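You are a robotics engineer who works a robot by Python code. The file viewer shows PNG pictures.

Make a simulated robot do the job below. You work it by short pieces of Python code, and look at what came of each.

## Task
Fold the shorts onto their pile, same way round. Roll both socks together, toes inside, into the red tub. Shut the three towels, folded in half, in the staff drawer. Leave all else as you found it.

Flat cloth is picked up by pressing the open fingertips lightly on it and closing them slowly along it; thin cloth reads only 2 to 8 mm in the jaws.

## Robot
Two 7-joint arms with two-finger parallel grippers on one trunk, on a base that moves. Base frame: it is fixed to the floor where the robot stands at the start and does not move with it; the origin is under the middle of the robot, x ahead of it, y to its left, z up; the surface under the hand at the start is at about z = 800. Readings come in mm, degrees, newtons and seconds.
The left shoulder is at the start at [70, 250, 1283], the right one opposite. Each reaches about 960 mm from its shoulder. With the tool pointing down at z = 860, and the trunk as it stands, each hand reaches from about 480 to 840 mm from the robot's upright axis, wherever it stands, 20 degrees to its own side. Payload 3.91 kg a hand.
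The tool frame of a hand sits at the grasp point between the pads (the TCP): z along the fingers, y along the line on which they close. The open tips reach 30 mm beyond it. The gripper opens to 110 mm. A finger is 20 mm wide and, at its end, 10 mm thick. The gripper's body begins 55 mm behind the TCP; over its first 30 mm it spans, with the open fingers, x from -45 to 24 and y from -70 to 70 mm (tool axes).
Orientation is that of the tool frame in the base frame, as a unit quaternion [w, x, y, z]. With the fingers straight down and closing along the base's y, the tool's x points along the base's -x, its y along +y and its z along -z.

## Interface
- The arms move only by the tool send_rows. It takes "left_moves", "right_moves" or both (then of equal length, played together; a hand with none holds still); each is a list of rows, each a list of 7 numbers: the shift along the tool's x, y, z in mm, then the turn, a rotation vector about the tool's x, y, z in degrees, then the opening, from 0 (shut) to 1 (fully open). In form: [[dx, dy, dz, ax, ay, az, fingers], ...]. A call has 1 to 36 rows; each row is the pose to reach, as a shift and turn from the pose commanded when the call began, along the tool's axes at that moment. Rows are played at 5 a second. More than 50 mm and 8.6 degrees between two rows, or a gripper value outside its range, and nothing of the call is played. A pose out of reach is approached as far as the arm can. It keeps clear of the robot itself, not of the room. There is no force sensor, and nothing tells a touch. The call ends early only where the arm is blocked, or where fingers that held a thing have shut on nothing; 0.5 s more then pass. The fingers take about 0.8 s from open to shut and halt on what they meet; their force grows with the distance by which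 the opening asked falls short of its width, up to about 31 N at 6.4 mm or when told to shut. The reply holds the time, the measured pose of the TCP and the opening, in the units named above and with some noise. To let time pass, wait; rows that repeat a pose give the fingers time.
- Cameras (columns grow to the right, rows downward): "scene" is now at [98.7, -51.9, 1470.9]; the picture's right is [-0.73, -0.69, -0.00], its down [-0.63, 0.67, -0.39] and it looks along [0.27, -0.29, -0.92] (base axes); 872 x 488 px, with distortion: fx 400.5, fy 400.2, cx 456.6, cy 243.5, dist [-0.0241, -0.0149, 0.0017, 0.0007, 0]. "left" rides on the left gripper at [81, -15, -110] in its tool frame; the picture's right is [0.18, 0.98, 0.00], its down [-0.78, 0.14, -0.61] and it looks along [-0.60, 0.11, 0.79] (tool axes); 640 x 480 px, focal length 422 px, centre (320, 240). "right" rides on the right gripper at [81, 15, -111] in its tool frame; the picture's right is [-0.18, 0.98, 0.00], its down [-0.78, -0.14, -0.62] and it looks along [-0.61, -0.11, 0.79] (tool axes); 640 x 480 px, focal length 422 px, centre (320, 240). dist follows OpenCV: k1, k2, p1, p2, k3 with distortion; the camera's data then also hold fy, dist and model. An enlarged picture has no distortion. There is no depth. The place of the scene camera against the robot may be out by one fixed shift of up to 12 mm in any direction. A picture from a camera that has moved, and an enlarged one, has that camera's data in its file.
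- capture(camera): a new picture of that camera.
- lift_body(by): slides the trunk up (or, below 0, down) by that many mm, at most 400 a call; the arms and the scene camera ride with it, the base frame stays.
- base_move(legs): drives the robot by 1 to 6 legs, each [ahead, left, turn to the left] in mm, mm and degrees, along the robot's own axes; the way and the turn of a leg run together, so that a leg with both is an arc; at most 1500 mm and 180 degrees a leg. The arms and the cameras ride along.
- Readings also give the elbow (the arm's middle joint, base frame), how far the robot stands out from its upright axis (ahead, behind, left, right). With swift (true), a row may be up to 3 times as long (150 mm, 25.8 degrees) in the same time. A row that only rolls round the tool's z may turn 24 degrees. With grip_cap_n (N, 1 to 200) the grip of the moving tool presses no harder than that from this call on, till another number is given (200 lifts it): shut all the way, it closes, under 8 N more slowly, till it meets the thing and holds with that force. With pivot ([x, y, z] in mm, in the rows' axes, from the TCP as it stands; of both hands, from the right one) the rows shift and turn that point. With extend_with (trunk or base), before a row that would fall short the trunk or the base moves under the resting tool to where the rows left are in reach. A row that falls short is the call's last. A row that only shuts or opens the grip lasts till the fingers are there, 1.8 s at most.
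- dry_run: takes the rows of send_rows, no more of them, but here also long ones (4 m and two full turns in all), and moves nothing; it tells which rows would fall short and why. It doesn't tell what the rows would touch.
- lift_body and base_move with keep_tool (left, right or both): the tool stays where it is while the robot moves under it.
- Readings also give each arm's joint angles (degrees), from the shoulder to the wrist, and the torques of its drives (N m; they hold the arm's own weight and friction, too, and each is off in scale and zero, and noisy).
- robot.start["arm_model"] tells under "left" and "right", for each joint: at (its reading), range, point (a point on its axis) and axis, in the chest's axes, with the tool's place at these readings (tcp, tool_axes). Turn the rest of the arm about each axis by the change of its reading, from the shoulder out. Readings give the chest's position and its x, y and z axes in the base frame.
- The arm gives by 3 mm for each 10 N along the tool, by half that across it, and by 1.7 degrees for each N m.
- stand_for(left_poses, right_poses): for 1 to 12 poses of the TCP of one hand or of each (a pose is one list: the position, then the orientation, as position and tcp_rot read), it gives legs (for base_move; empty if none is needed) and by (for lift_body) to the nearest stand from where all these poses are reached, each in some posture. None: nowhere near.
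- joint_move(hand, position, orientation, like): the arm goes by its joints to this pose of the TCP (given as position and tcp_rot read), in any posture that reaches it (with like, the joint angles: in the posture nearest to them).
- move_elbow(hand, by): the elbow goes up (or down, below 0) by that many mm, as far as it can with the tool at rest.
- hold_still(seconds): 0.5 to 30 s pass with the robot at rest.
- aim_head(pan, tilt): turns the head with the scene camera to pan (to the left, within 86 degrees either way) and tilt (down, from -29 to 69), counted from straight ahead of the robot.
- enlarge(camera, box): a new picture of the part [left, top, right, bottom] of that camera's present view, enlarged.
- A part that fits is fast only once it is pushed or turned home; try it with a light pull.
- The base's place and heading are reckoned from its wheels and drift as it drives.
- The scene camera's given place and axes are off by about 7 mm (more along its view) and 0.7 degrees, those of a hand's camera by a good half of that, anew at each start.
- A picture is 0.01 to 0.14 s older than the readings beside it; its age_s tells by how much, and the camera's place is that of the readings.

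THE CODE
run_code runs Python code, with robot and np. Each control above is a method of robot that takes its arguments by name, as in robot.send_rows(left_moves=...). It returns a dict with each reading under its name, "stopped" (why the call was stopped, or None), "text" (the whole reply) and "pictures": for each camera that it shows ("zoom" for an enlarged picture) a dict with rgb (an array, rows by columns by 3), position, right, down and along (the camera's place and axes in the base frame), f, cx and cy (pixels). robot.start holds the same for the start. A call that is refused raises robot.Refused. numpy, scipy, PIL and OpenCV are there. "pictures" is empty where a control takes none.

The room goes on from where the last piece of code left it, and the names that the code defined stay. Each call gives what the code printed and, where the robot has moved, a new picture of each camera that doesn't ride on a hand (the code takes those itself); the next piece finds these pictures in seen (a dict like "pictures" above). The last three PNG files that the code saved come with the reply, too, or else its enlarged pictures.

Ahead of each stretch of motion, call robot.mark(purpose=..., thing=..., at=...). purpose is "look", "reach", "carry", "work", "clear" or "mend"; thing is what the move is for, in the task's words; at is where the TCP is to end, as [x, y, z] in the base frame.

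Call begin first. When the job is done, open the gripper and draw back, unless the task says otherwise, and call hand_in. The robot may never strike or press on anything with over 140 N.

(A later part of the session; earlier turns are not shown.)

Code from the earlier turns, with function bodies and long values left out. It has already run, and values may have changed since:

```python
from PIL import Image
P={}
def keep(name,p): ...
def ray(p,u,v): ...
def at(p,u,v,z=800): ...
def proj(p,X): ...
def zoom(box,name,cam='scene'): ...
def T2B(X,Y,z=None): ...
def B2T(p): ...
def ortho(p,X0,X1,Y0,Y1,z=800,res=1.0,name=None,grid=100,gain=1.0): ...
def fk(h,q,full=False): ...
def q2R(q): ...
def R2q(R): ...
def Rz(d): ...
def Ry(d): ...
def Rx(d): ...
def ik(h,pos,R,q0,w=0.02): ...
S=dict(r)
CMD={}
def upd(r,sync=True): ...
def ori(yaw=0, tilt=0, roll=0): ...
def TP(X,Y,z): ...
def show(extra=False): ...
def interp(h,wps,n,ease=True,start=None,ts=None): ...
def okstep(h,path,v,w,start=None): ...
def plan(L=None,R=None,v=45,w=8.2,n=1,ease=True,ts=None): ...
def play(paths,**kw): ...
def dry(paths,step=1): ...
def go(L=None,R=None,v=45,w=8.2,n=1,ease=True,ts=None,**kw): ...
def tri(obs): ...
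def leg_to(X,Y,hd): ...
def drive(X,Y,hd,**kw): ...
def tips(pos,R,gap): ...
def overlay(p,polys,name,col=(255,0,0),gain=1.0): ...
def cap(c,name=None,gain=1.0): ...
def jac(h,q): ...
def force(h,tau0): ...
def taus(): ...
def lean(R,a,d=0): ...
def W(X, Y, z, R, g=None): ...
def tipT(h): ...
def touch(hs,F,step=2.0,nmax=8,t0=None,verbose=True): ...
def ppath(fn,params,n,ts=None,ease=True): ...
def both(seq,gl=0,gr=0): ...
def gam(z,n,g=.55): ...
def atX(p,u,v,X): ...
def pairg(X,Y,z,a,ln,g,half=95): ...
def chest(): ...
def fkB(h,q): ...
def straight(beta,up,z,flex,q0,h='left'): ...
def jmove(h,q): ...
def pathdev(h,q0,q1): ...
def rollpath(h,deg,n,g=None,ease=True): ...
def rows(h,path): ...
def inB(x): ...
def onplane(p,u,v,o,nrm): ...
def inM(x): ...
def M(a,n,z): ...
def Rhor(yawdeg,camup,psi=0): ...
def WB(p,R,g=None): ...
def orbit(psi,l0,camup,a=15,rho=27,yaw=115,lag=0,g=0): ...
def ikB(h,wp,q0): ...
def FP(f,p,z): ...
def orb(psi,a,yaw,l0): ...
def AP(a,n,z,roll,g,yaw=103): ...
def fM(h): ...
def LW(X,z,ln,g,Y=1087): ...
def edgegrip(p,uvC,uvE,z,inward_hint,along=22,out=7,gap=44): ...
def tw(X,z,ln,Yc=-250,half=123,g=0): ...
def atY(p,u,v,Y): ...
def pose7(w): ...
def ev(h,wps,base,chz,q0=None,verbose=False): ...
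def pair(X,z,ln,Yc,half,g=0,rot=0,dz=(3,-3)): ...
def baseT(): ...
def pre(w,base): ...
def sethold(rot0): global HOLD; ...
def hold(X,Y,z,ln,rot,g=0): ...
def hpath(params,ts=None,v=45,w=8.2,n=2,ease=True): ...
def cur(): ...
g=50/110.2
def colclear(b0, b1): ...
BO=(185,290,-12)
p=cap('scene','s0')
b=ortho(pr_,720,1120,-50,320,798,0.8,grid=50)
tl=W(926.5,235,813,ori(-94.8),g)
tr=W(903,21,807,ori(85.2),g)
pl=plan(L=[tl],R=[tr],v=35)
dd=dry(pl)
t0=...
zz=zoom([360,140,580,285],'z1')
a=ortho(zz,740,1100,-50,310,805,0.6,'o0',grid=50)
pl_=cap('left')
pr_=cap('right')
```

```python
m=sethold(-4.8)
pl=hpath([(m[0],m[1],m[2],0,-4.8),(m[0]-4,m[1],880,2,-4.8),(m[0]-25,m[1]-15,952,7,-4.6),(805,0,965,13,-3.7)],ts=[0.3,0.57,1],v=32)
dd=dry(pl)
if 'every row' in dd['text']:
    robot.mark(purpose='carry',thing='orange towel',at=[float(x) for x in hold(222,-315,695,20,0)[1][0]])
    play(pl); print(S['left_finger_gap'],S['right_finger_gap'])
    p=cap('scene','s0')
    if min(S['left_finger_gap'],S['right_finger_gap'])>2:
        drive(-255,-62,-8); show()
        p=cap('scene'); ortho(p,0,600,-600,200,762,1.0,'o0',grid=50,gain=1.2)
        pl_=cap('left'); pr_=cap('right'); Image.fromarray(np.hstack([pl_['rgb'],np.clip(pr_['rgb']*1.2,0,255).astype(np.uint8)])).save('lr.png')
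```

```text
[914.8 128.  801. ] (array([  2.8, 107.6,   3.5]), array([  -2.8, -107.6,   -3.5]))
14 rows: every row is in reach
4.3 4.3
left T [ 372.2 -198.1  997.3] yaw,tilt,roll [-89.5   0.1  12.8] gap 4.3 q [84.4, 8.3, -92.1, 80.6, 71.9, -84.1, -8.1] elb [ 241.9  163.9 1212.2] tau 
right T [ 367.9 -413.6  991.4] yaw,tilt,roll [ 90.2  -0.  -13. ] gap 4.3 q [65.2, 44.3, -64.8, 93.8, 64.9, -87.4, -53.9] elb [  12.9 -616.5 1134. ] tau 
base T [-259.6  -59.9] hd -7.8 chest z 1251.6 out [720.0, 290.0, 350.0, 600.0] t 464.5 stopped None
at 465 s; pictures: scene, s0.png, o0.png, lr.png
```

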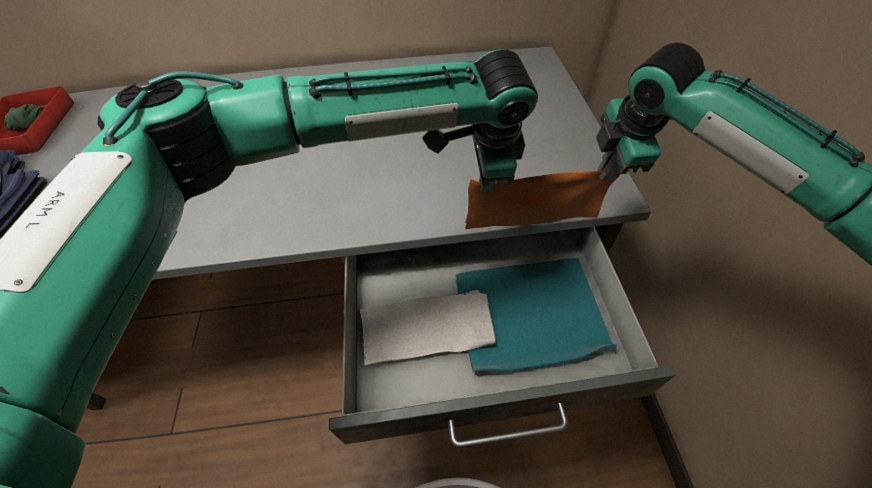

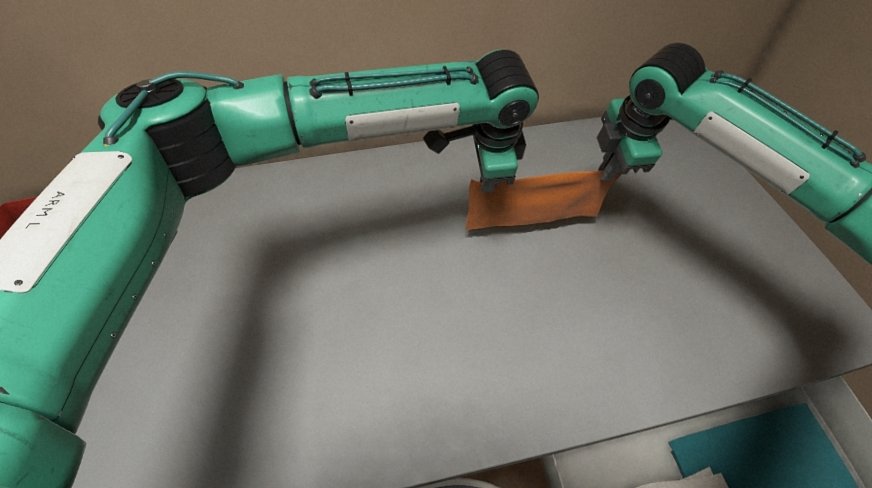

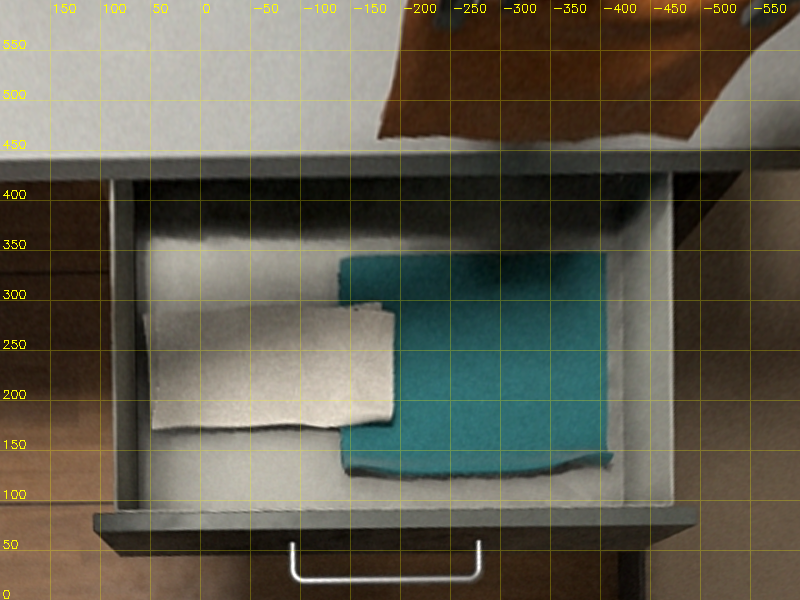

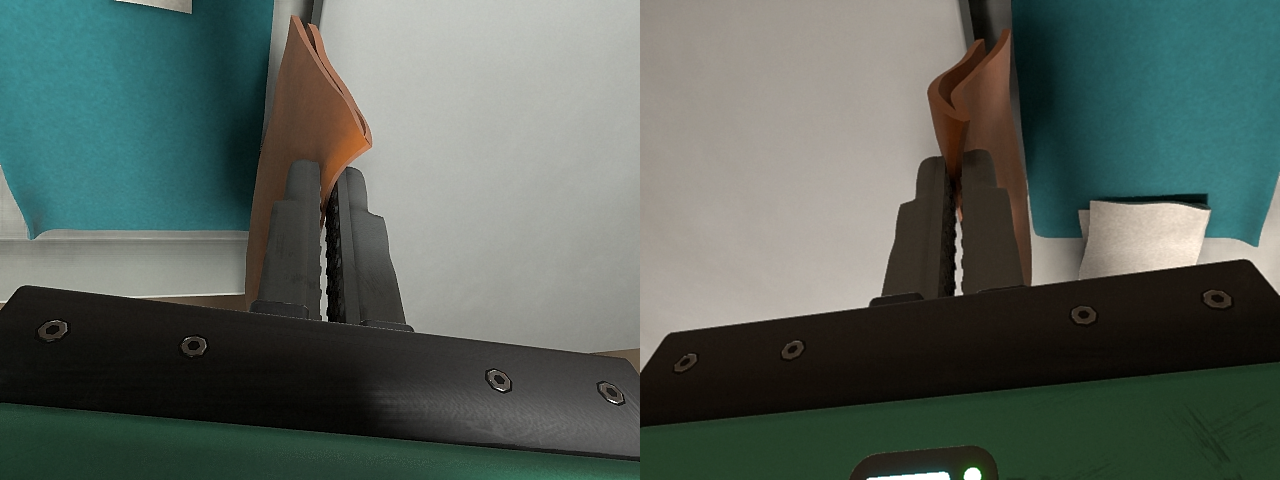

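```python
m=cur(); print(m)
pl=hpath([(m[0],m[1],m[2],13,0.3),(378,-315,860,14,0),(376,-315,814,17,0),(343,-315,793,20,0),(305,-315,767,21,0)],ts=[0.3,0.52,0.75,1],v=26)
dd=dry(pl)
for w in pl['left']: print(B2T(w[0]+30*w[1][:,2]).round(0),end=' ')
if 'every row' in dd['text']:
    play(pl); show()
    z=zoom([420,220,680,400],'z0'); gam(z,'z0',0.75)
    pl_=cap('left'); pr_=cap('right'); Image.fromarray(np.hstack([pl_['rgb'],np.clip(pr_['rgb']*1.4,0,255).astype(np.uint8)])).save('lr.png')
```

```text
[ 376.8 -305.8  965.1]
14 rows: every row is in reach
[ 380. -200.  951.] [ 380. -203.  929.] [ 380. -205.  905.] [ 381. -207.  881.] [ 381. -207.  858.] [ 380. -207.  837.] [ 379. -207.  820.] [ 373. -207.  810.] [ 358. -207.  803.] [ 344. -207.  795.] [ 333. -207.  788.] [ 323. -207.  781.] [ 314. -207.  775.] [ 308. -207.  770.] left T [ 296.3 -208.5  799.6] yaw,tilt,roll [-90.1  -0.3  20.9] gap 4.3 q [69.2, 4.5, -105.4, 82.1, 48.6, -73.1, 8.1] elb [ 214.5  141.6 1104. ] tau 
right T [ 290.2 -423.4  791.8] yaw,tilt,roll [ 90.1   0.  -20.9] gap 4.3 q [44.1, 50.1, -70.3, 98.4, 44.6, -61.7, -46.0] elb [ -71.7 -634.2 1062. ] tau 
base T [-259.5  -59.9] hd -7.8 chest z 1251.2 out [630.0, 290.0, 330.0, 630.0] t 469.7 stopped None
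at 470 s; pictures: scene, z0.png, lr.png
```

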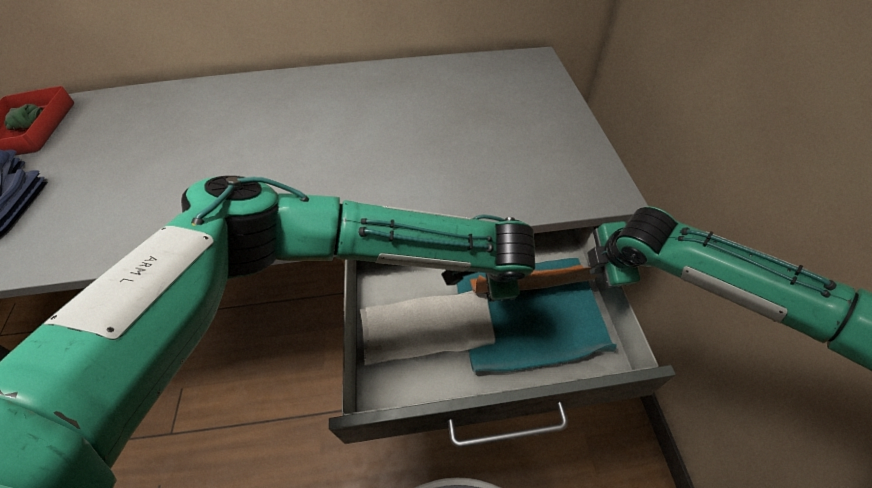

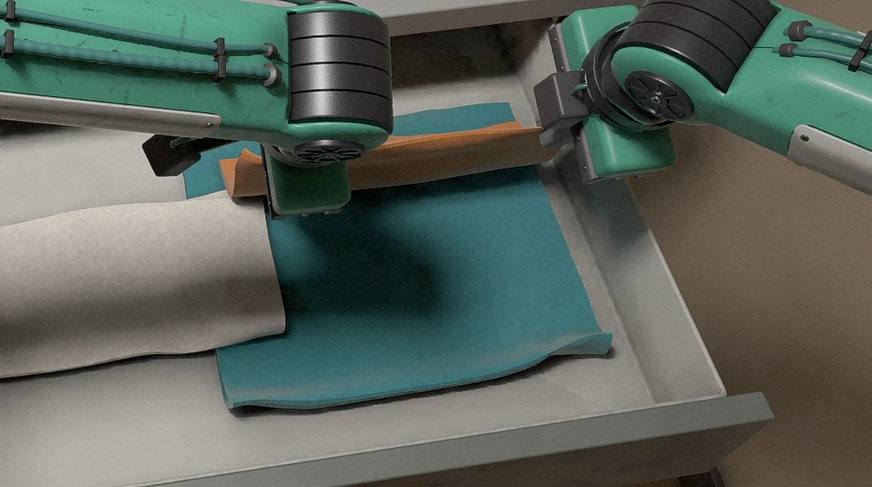

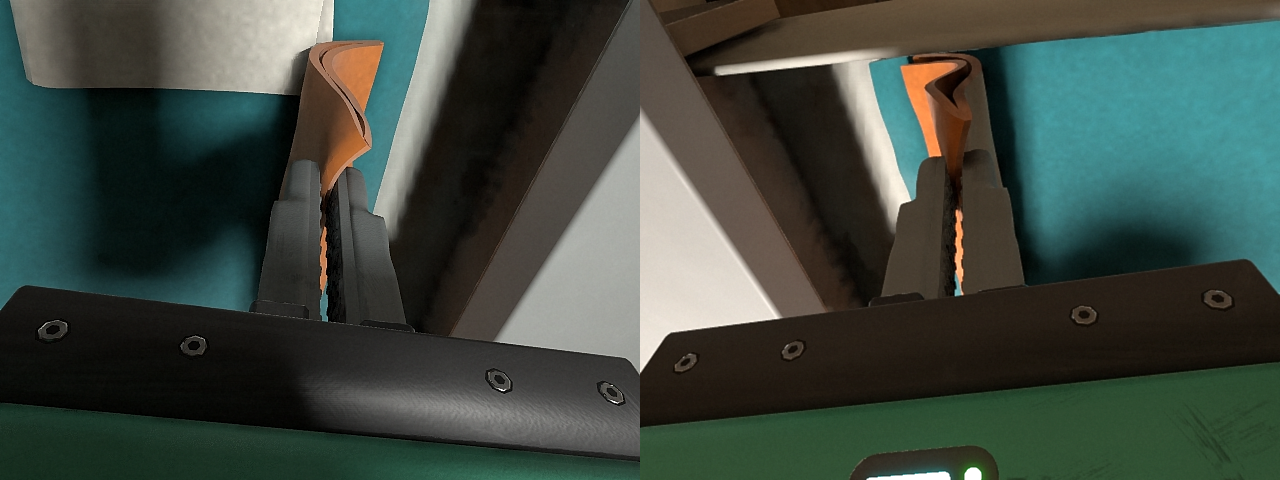

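```python
print(B2T(at(P['left'],383,43,686)),B2T(at(P['right'],261,67,680)))
pl=hpath([(305,-315,767,21,0),(266,-315,724,21,0),(243,-315,701,20,0)],ts=[0.62,1],v=18)
dd=dry(pl)
if 'every row' in dd['text']:
    play(pl); show()
    z=zoom([420,220,680,400],'z0'); gam(z,'z0',0.75)
    pl_=cap('left'); pr_=cap('right'); Image.fromarray(np.hstack([pl_['rgb'],np.clip(pr_['rgb']*1.4,0,255).astype(np.uint8)])).save('lr.png')
```

```text
[ 368.7 -174.8  686. ] [ 363.9 -440.1  680. ]
7 rows: every row is in reach
left T [ 234.2 -208.2  733.4] yaw,tilt,roll [-90.2   0.3  20.3] gap 4.3 q [62.6, 2.9, -109.7, 82.7, 41.9, -71.6, 15.1] elb [ 193.   133.7 1060.9] tau 
right T [ 228.9 -423.4  725.7] yaw,tilt,roll [ 90.1   0.  -20.2] gap 4.3 q [35.9, 52.0, -72.4, 99.8, 36.8, -55.7, -41.1] elb [-108.6 -637.6 1042.8] tau 
base T [-259.5  -59.9] hd -7.8 chest z 1250.9 out [570.0, 290.0, 320.0, 640.0] t 471.7 stopped None
at 472 s; pictures: scene, z0.png, lr.png
```

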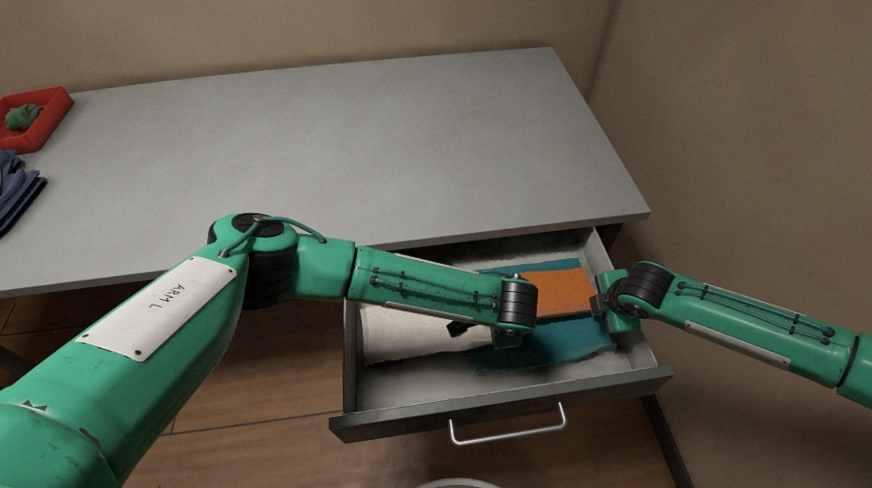

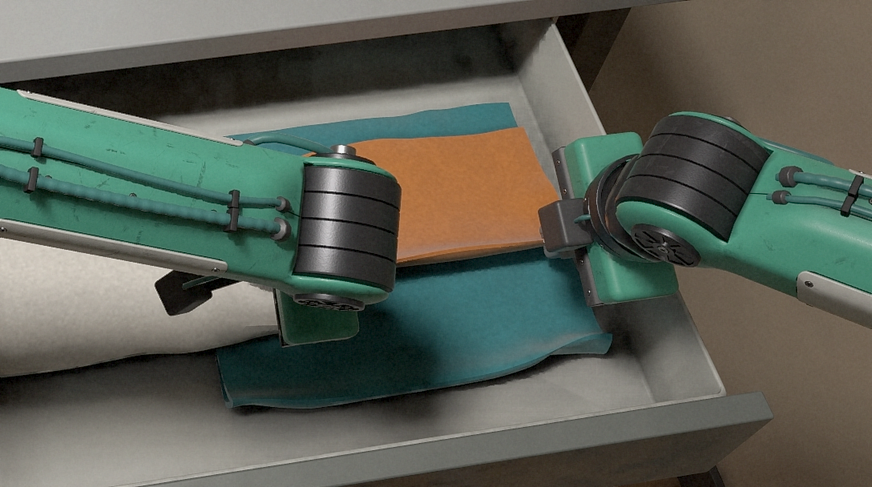

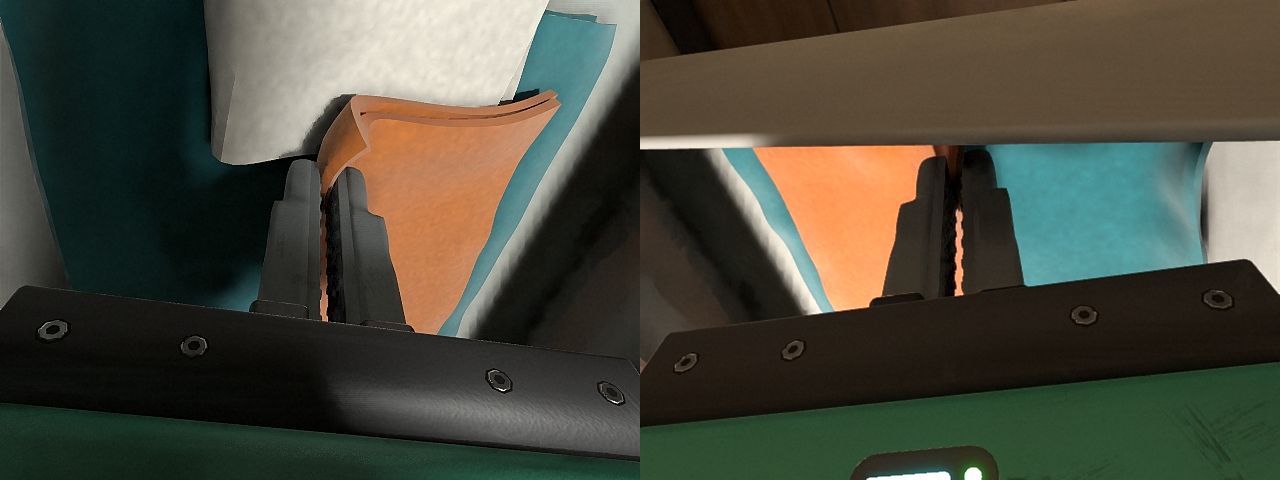

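```python
ps=P['scene']; print(B2T(ps['position']))
x,e=tri([(ps,457,274),(P['left'],615,25)]); print('teal far-left top',B2T(x),e)
x,e=tri([(ps,495,343),(P['left'],216,160)]); print('white near-right',B2T(x),e)
Image.fromarray(ps['rgb'][230:400,430:660]).resize((920,680),Image.BICUBIC).save('c.png')
z=P['z0']
print([B2T(at(z,*uv,zz)) for uv,zz in [((228,405),690),((228,405),700),((610,335),700),((610,335),710),((400,395),680)]])
print(B2T(at(P['right'],565,150,695)),B2T(at(P['right'],562,250,680)),B2T(at(P['left'],15,130,680)))
```

```text
[-115.1  -78.9 1459.8]
teal far-left top [ 402.1 -147.8  668.6] [3.0, 3.0]
white near-right [ 206.2 -200.6  699.4] [0.8, 0.8]
[array([ 158.5, -150.6,  690. ]), array([ 154.9, -149.7,  700. ]), array([ 168.3, -442.1,  700. ]), array([ 164.5, -437.3,  710. ]), array([ 152. , -279.3,  680. ])]
[ 159.1 -434.4  695. ] [ 151.  -382.9  680. ] [ 144.7 -199.2  680. ]
at 472 s; pictures: c.png
```

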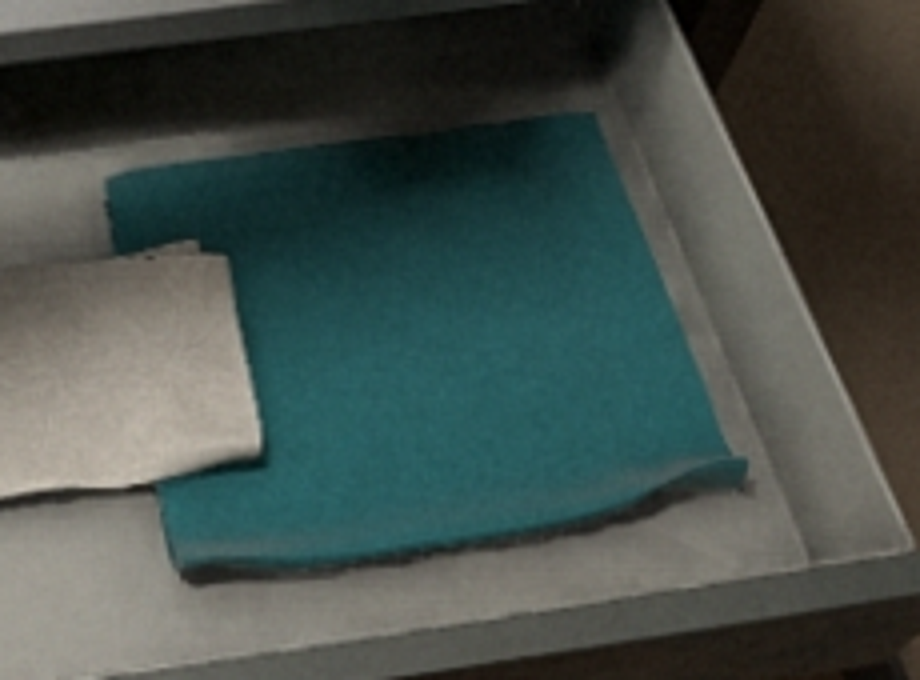

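```python
g1=28/110.2
a=hold(229,-315,701,13,0,g1)
a2=hold(214,-315,707,8,0,g1)
Lw=[a2[0],W(214,-200,760,lean(ori(-90),5),g1),W(222,-110,860,lean(ori(-90),3),g),W(225,20,900,ori(-90),g),W(220,130,915,ori(-90),g)]
Rw=[a2[1],W(192,-422,683,lean(ori(90),-3),0.0),W(155,-422,677,lean(ori(90),-13),0),W(130,-422,677,lean(ori(90),-18),0),W(140,-415,740,lean(ori(90),-10),0)]
robot.mark(purpose='clear',thing='orange towel',at=[float(x) for x in a2[1][0]])
go(L=[a[0]],R=[a[1]],n=4,ease=False)
pl=plan(L=Lw,R=Rw,ts=[0.14,0.38,0.6,0.8,1],v=40,n=18)
dd=dry(pl)
for w in pl['right']: print(B2T(w[0]+30*w[1][:,2]).round(0),round(w[2],2),end=' ')
if 'every row' in dd['text']:
    robot.mark(purpose='work',thing='teal towel',at=[float(x) for x in Rw[3][0]])
    play(pl); show()
    z=zoom([340,220,700,420],'z0'); gam(z,'z0',0.75)
    cap('right','r0',1.4)
```

```text
24 rows: every row is in reach
[ 224. -423.  699.] 0.25 [ 220. -423.  701.] 0.25 [ 217. -423.  703.] 0.25 [ 213. -423.  703.] 0.25 [ 210. -423.  703.] 0.24 [ 206. -422.  701.] 0.19 [ 203. -422.  696.] 0.14 [ 200. -422.  691.] 0.09 [ 196. -422.  686.] 0.04 [ 190. -422.  682.] 0.0 [ 183. -422.  680.] 0.0 [ 173. -422.  679.] 0.0 [ 163. -422.  677.] 0.0 [ 154. -422.  677.] 0.0 [ 146. -422.  677.] 0.0 [ 138. -423.  677.] 0.0 [ 133. -423.  677.] 0.0 [ 130. -422.  677.] 0.0 [ 131. -421.  681.] 0.0 [ 132. -420.  691.] 0.0 [ 133. -419.  703.] 0.0 [ 135. -417.  717.] 0.0 [ 137. -416.  729.] 0.0 [ 140. -415.  740.] 0.0 left T [218.7 129.9 945.3] yaw,tilt,roll [-90.2  -0.3   0.2] gap 50.4 q [77.9, 58.6, -95.8, 125.1, 75.0, -80.6, -14.4] elb [ 106.1  477.7 1203.1] tau 
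right T [ 144.7 -414.4  769.7] yaw,tilt,roll [90.  -0.1  9.8] gap 0.0 q [42.3, 53.5, -74.4, 104.5, 63.7, -81.5, -47.5] elb [ -91.8 -647.2 1068.8] tau 
base T [-259.5  -59.9] hd -7.8 chest z 1252.0 out [540.0, 290.0, 650.0, 640.0] t 479.6 stopped None
at 480 s; pictures: scene, z0.png, r0.png
```

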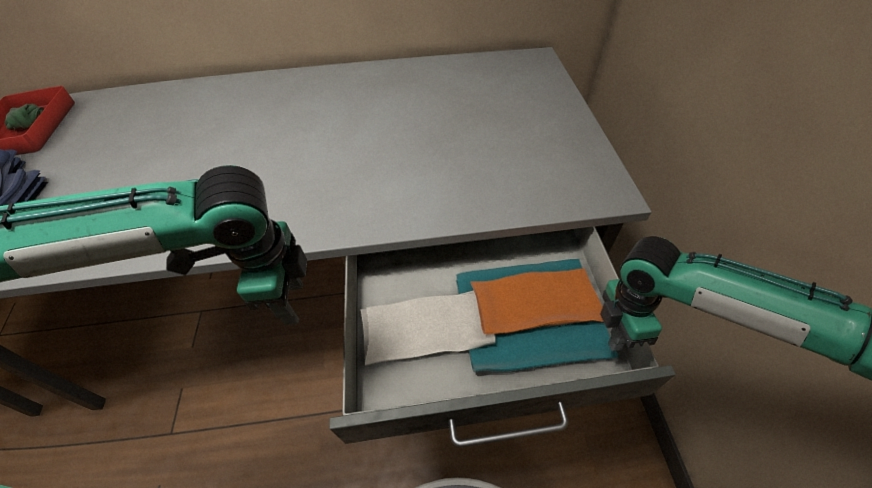

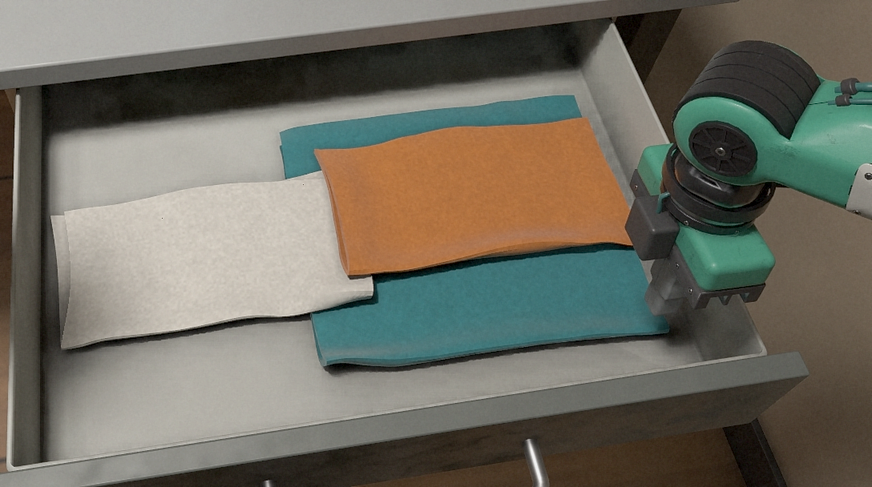

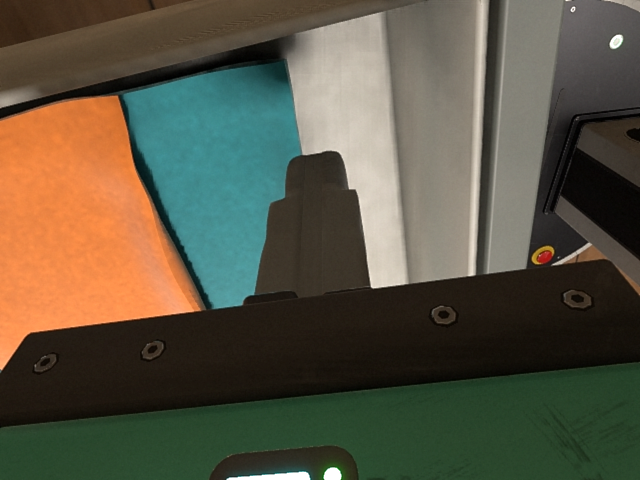

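```python
z=P['z0']
ortho(z,80,460,-500,110,682,0.65,'o0',grid=50)
z1=zoom([440,240,640,380],'z1')
z2=zoom([320,350,700,470],'z2'); gam(z2,'z2',0.7)
```

```text
at 480 s; pictures: o0.png, z1.png, z2.png
```

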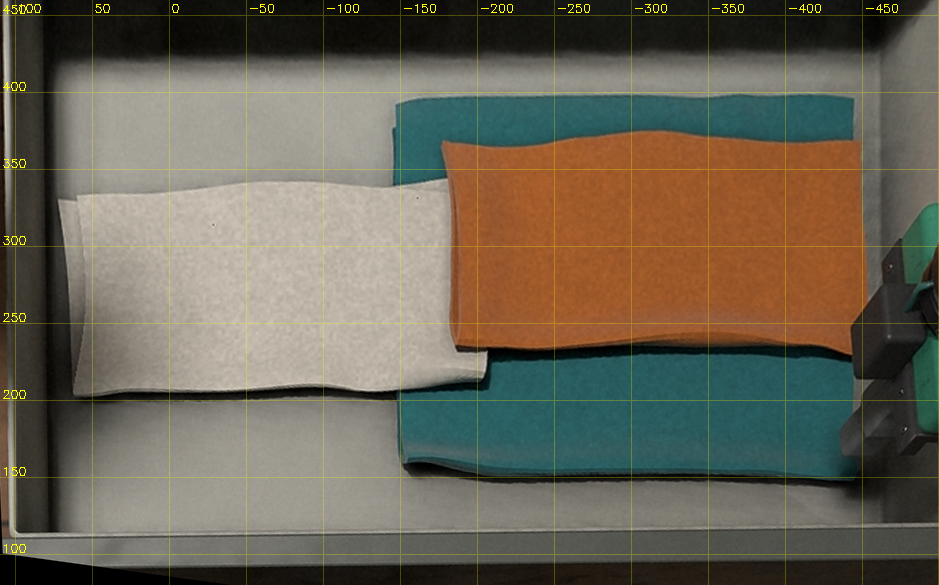

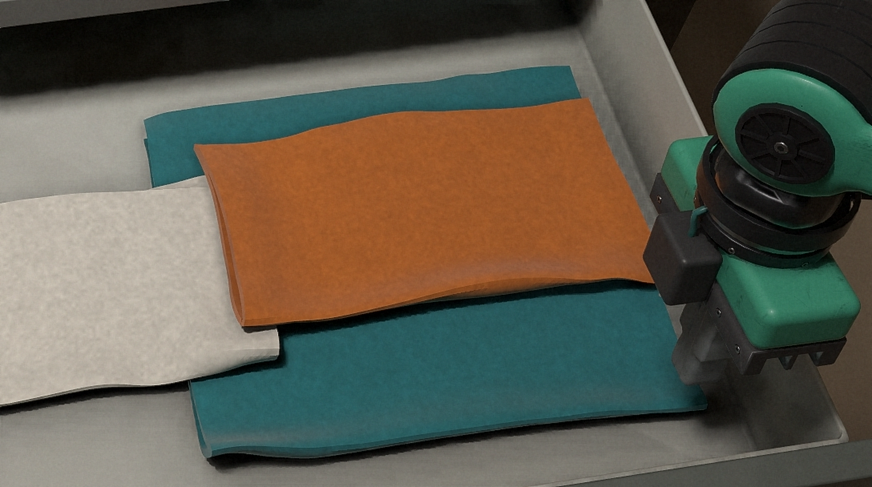

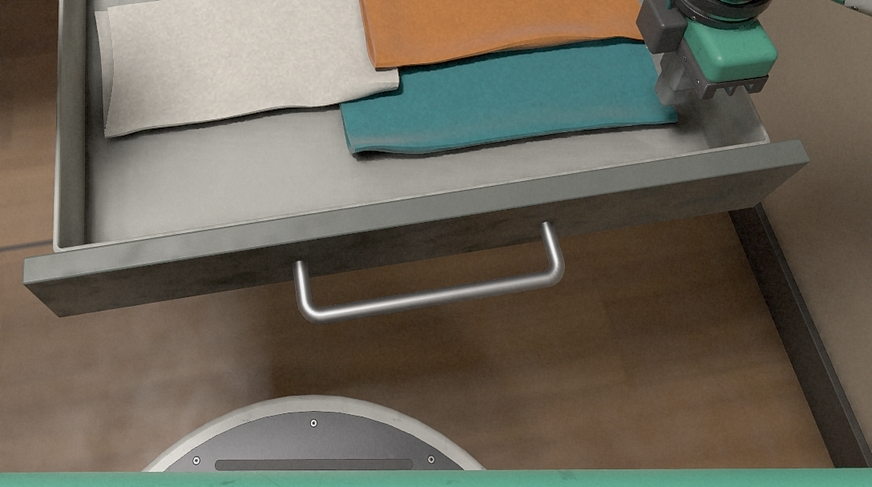

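```python
z2=P['z2']
A_=B2T(at(z2,24,281,772)); B_=B2T(at(z2,808,160,772)); print(A_,B_)
sh=(A_+B_)/2-np.array([69,-191.8,772]); ang=np.degrees(np.arctan2(B_[0]-A_[0],A_[1]-B_[1])); print(sh,ang)
barN=np.array([28.7,-188.7,700.6])+sh*[1,1,0]; print(barN,B2T(at(z2,440,298,707)))
RH=lean(ori(90.3+ang*0),60,0.3); zt=RH[:,2]
pg=TP(*barN)-15*zt
go_g=0.36
Rw=[W(120,-380,805,lean(ori(90),2),0.2),W(45,-260,805,lean(ori(90),28),go_g),(pg-52*zt+np.array([0,0,12]),lean(ori(90.3),55,0.3),go_g),(pg-42*zt,RH,go_g)]
pl=plan(R=Rw,v=40)
dd=dry(pl)
for w in pl['right']: print(B2T(w[0]+30*w[1][:,2]).round(0),end=' ')
ev('right',pl['right'][::4]+[pl['right'][-1],(pg,RH,0),(pg+T2B(348,0,0),RH,0)],baseT(),1252,None,True);
```

```text
[ 67.7 102.4 772. ] [  73.6 -490.1  772. ]
[ 1.6 -2.   0. ] 0.5674754974251103
[  30.3 -190.7  700.6] [  29.2 -198.2  707. ]
15 rows: every row is in reach
[ 137. -409.  758.] [ 132. -401.  781.] [ 126. -389.  800.] [ 116. -373.  805.] [ 102. -350.  805.] [  83. -320.  805.] [  63. -289.  805.] [  47. -262.  805.] [  32. -242.  800.] [  18. -222.  785.] [   6. -206.  766.] [  -1. -196.  747.] [  -3. -191.  733.] [  -0. -191.  722.] [   7. -191.  714.] right (np.float64(0.0), array([ 43.,  55., -74., 107.,  63., -81., -46.]), array([ -98., -650., 1076.]))
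right (np.float64(0.0), array([ 37.,  58., -73., 128.,  43., -79., -29.]), array([-129., -660., 1076.]))
right (np.float64(0.0), array([ 20.,  47., -85., 139.,  -9., -86., -10.]), array([-164., -605.,  985.]))
right (np.float64(0.0), array([ 11.,  39., -98., 122., -48., -83.,   5.]), array([-199., -555.,  935.]))
right (np.float64(0.0), array([ 11.,  37., -99., 115., -55., -81.,  10.]), array([-198., -547.,  929.]))
right (np.float64(0.0), array([ 13.,  36., -97., 110., -52., -78.,  12.]), array([-180., -540.,  926.]))
right (np.float64(0.0), array([ 39.,  20., -86.,  76., -24., -50.,   5.]), array([   1., -462.,  958.]))
at 480 s; pictures: scene
```

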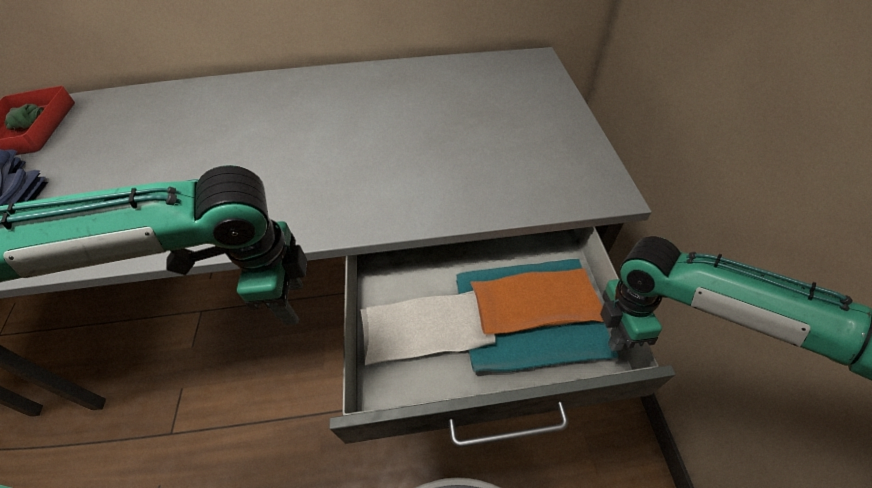

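```python
robot.mark(purpose='reach',thing='staff drawer',at=[float(x) for x in pg])
play(pl); show()
pr_=cap('right')
bar_line=np.array([TP(barN[0],barN[1]+60,barN[2]),TP(barN[0],barN[1]-60,barN[2])])
overlay(pr_,[bar_line],'r0',gain=1.3)
```

```text
left T [218.7 130.4 945.2] yaw,tilt,roll [-90.2  -0.3   0.2] gap 50.4 q [77.9, 58.5, -95.8, 124.9, 75.1, -80.6, -14.5] elb [ 107.2  477.7 1202.8] tau 
right T [ -20.1 -192.   728.5] yaw,tilt,roll [ 90.6  -0.2 -60. ] gap 38.9 q [11.4, 37.4, -100.2, 115.3, -55.9, -82.3, 10.7] elb [-193.8 -549.1  928. ] tau 
base T [-259.5  -59.9] hd -7.8 chest z 1251.7 out [500.0, 290.0, 650.0, 550.0] t 483.7 stopped None
at 484 s; pictures: scene, r0.png
```

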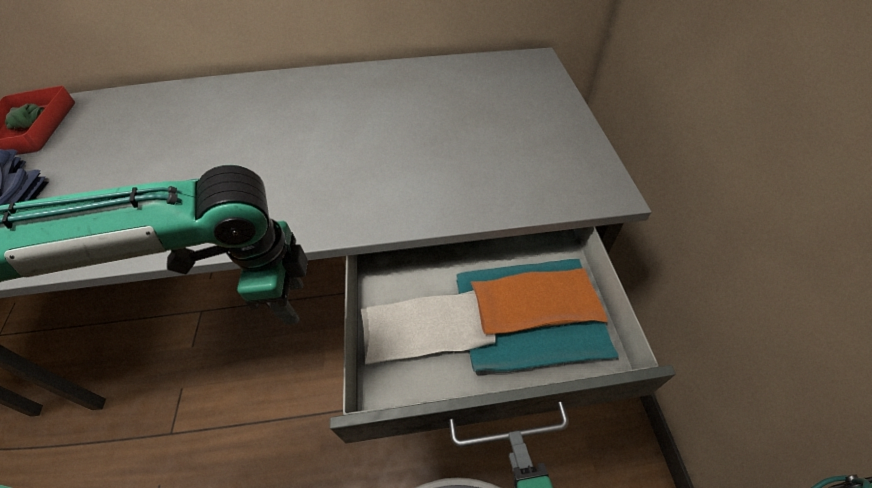

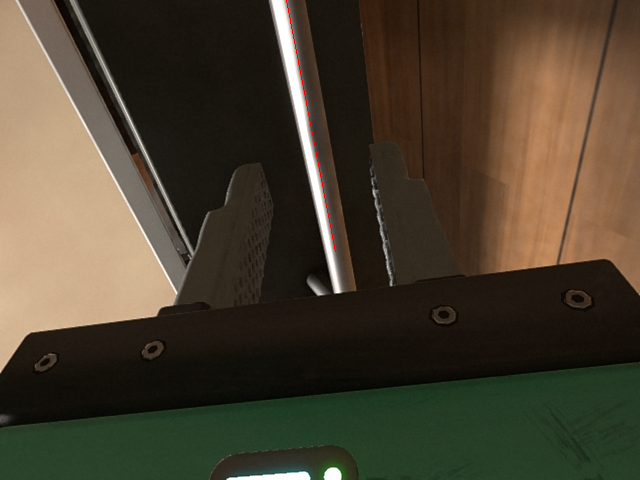

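```python
go(R=[(pg,RH,None)],v=20)
go(R=[(None,None,0.0)])
print('gap',S['right_finger_gap'],B2T(S['right_position']))
push=T2B(1,0.009,-0.004)
if 9<S['right_finger_gap']<15:
    pl=plan(R=[(pg+332*push,None,None)],v=30); dd=dry(pl)
    if 'every row' in dd['text']:
        robot.mark(purpose='work',thing='staff drawer',at=[float(x) for x in pg+348*push])
        play(pl); show()
        print(B2T(np.array(S['right_position'])-CMD['right'][0]))
        z=zoom([320,200,700,380],'z0'); gam(z,'z0',0.7)
```

```text
gap 11.9 [  17.2 -190.8  707.9]
15 rows: every row is in reach
left T [219.2 130.7 944.9] yaw,tilt,roll [-90.2  -0.1   0.2] gap 50.4 q [78.8, 58.5, -96.9, 125.1, 75.2, -80.1, -14.2] elb [ 107.   477.8 1206.1] tau 
right T [ 349.3 -187.8  706.6] yaw,tilt,roll [ 90.5  -0.4 -60.1] gap 11.9 q [37.8, 20.9, -85.7, 79.4, -25.5, -52.4, 4.9] elb [  -8.  -469.8  952.1] tau 
base T [-259.5  -59.9] hd -7.8 chest z 1251.8 out [660.0, 290.0, 650.0, 450.0] t 489.0 stopped None
[-0.1  0.  -0.2]
at 489 s; pictures: scene, z0.png
```

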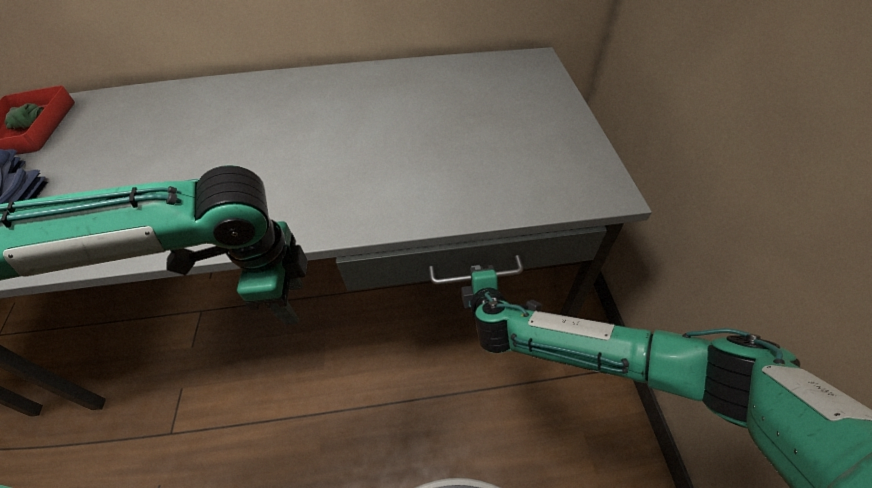

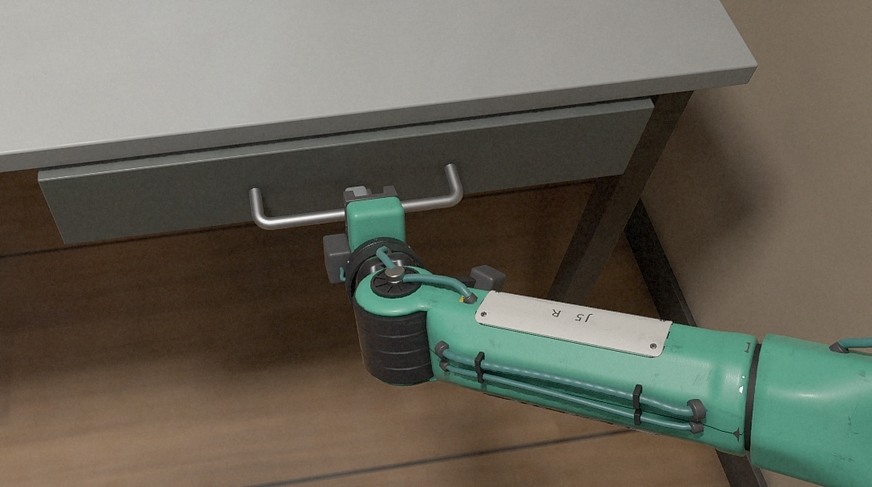

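```python
t0=taus()
for d in (350,353,356,359):
    go(R=[(pg+d*push,None,None)],v=7)
    lag=B2T(np.array(S['right_position'])-CMD['right'][0]); f=B2T(force('right',t0['right'])); print(d,B2T(S['right_position']),lag,f)
    if f[0]<-7 or lag[0]<-2.5: break
z=zoom([320,200,700,380],'z0'); gam(z,'z0',0.7)
```

```text
350 [ 365.5 -188.   706.5] [-1.9 -0.3 -0.2] [-2.9 -1.8  1.4]
353 [ 365.5 -188.   706.5] [-4.9 -0.4 -0.2] [-9.7 -5.9  3.6]
at 491 s; pictures: scene, z0.png
```

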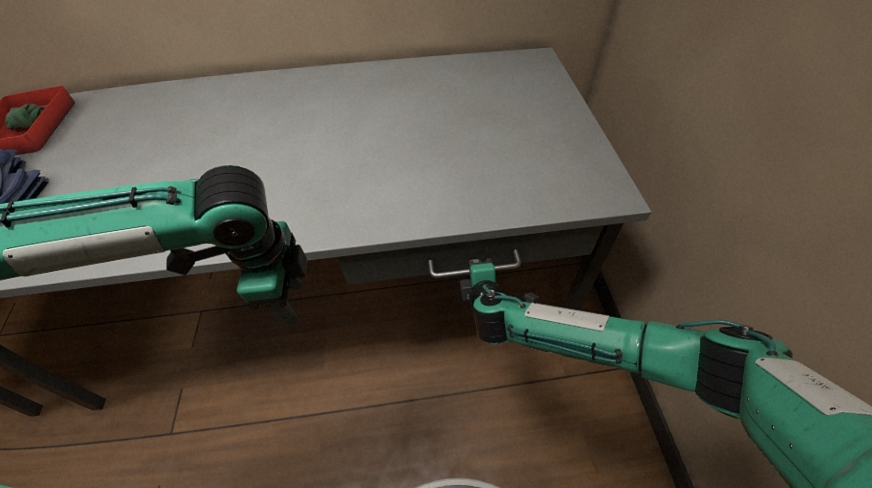

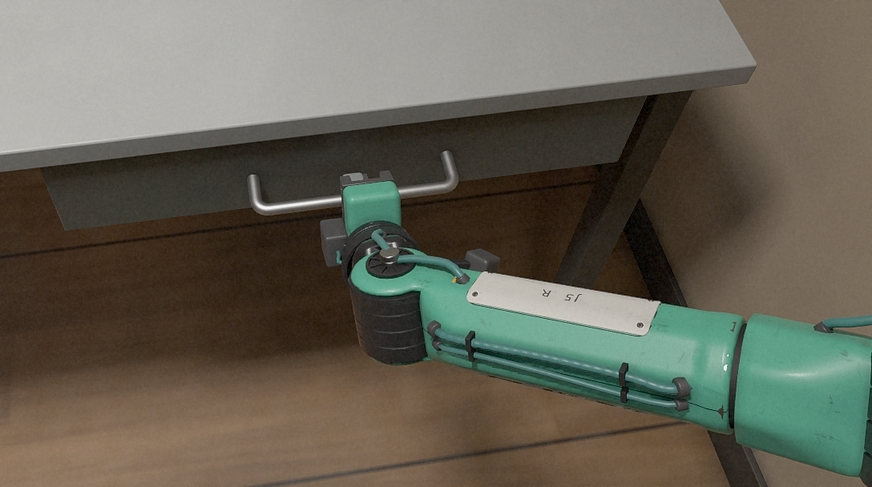

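```python
pc=np.array(S['right_position'],float)+T2B(0.5,0,0)
end=W(220,-270,850,lean(ori(90),25),g)
robot.mark(purpose='clear',thing='staff drawer',at=[float(x) for x in end[0]])
go(R=[(pc,None,0.36)])
print(S['right_finger_gap'])
pl=plan(R=[(pc-50*zt,None,None),end],v=35); dd=dry(pl)
for w in pl['right']: print(B2T(w[0]+30*w[1][:,2]).round(0),end=' ')
if 'every row' in dd['text']:
    play(pl); show()
    z=zoom([320,200,700,330],'z0'); gam(z,'z0',0.7)
    z=zoom([0,70,130,250],'z1')
```

```text
40.0
10 rows: every row is in reach
[ 377. -187.  699.] [ 358. -186.  710.] [ 338. -191.  724.] [ 315. -199.  740.] [ 292. -208.  758.] [ 271. -219.  779.] [ 252. -232.  800.] [ 237. -246.  820.] [ 227. -259.  837.] [ 220. -270.  850.] left T [218.7 130.3 945.3] yaw,tilt,roll [-90.2  -0.3   0.2] gap 50.4 q [78.8, 58.5, -96.9, 125.1, 75.2, -80.1, -14.2] elb [ 107.   477.8 1206.1] tau 
right T [ 205.8 -269.7  877.7] yaw,tilt,roll [ 90.3  -0.1 -25. ] gap 49.7 q [50.4, 44.0, -80.0, 123.2, 32.9, -81.1, -19.4] elb [ -26.4 -608.8 1063.1] tau 
base T [-259.5  -59.9] hd -7.8 chest z 1251.9 out [540.0, 290.0, 650.0, 590.0] t 493.8 stopped None
at 494 s; pictures: scene, z0.png, z1.png
```

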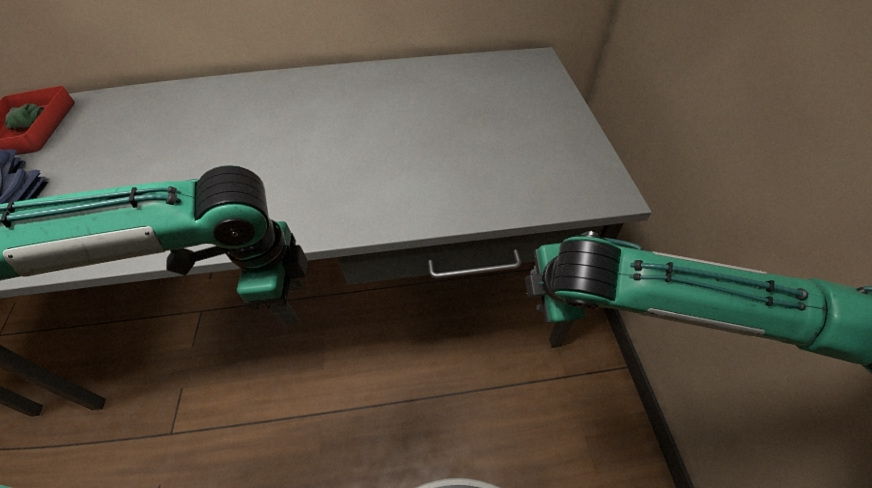

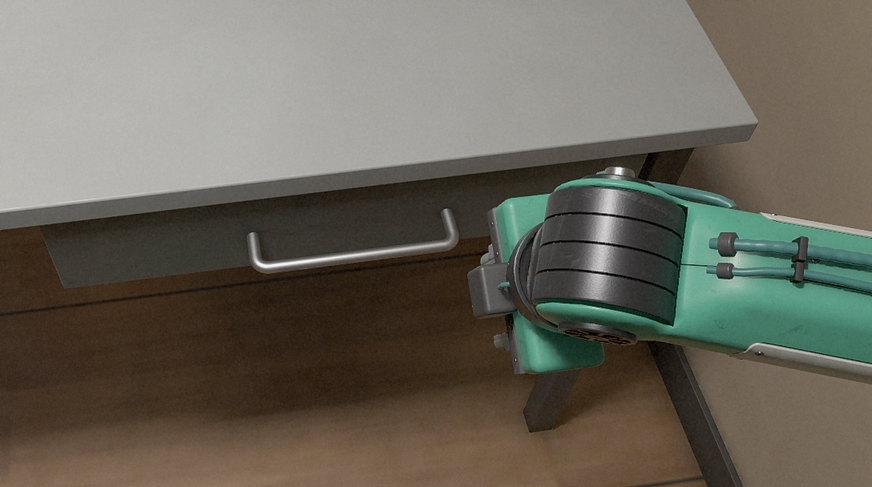

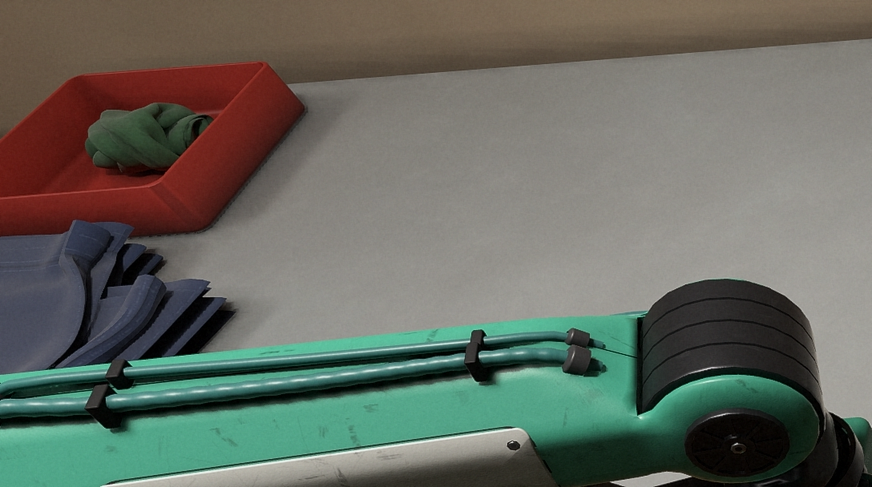

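Request:
hand_in()

```text
Handed in.
```

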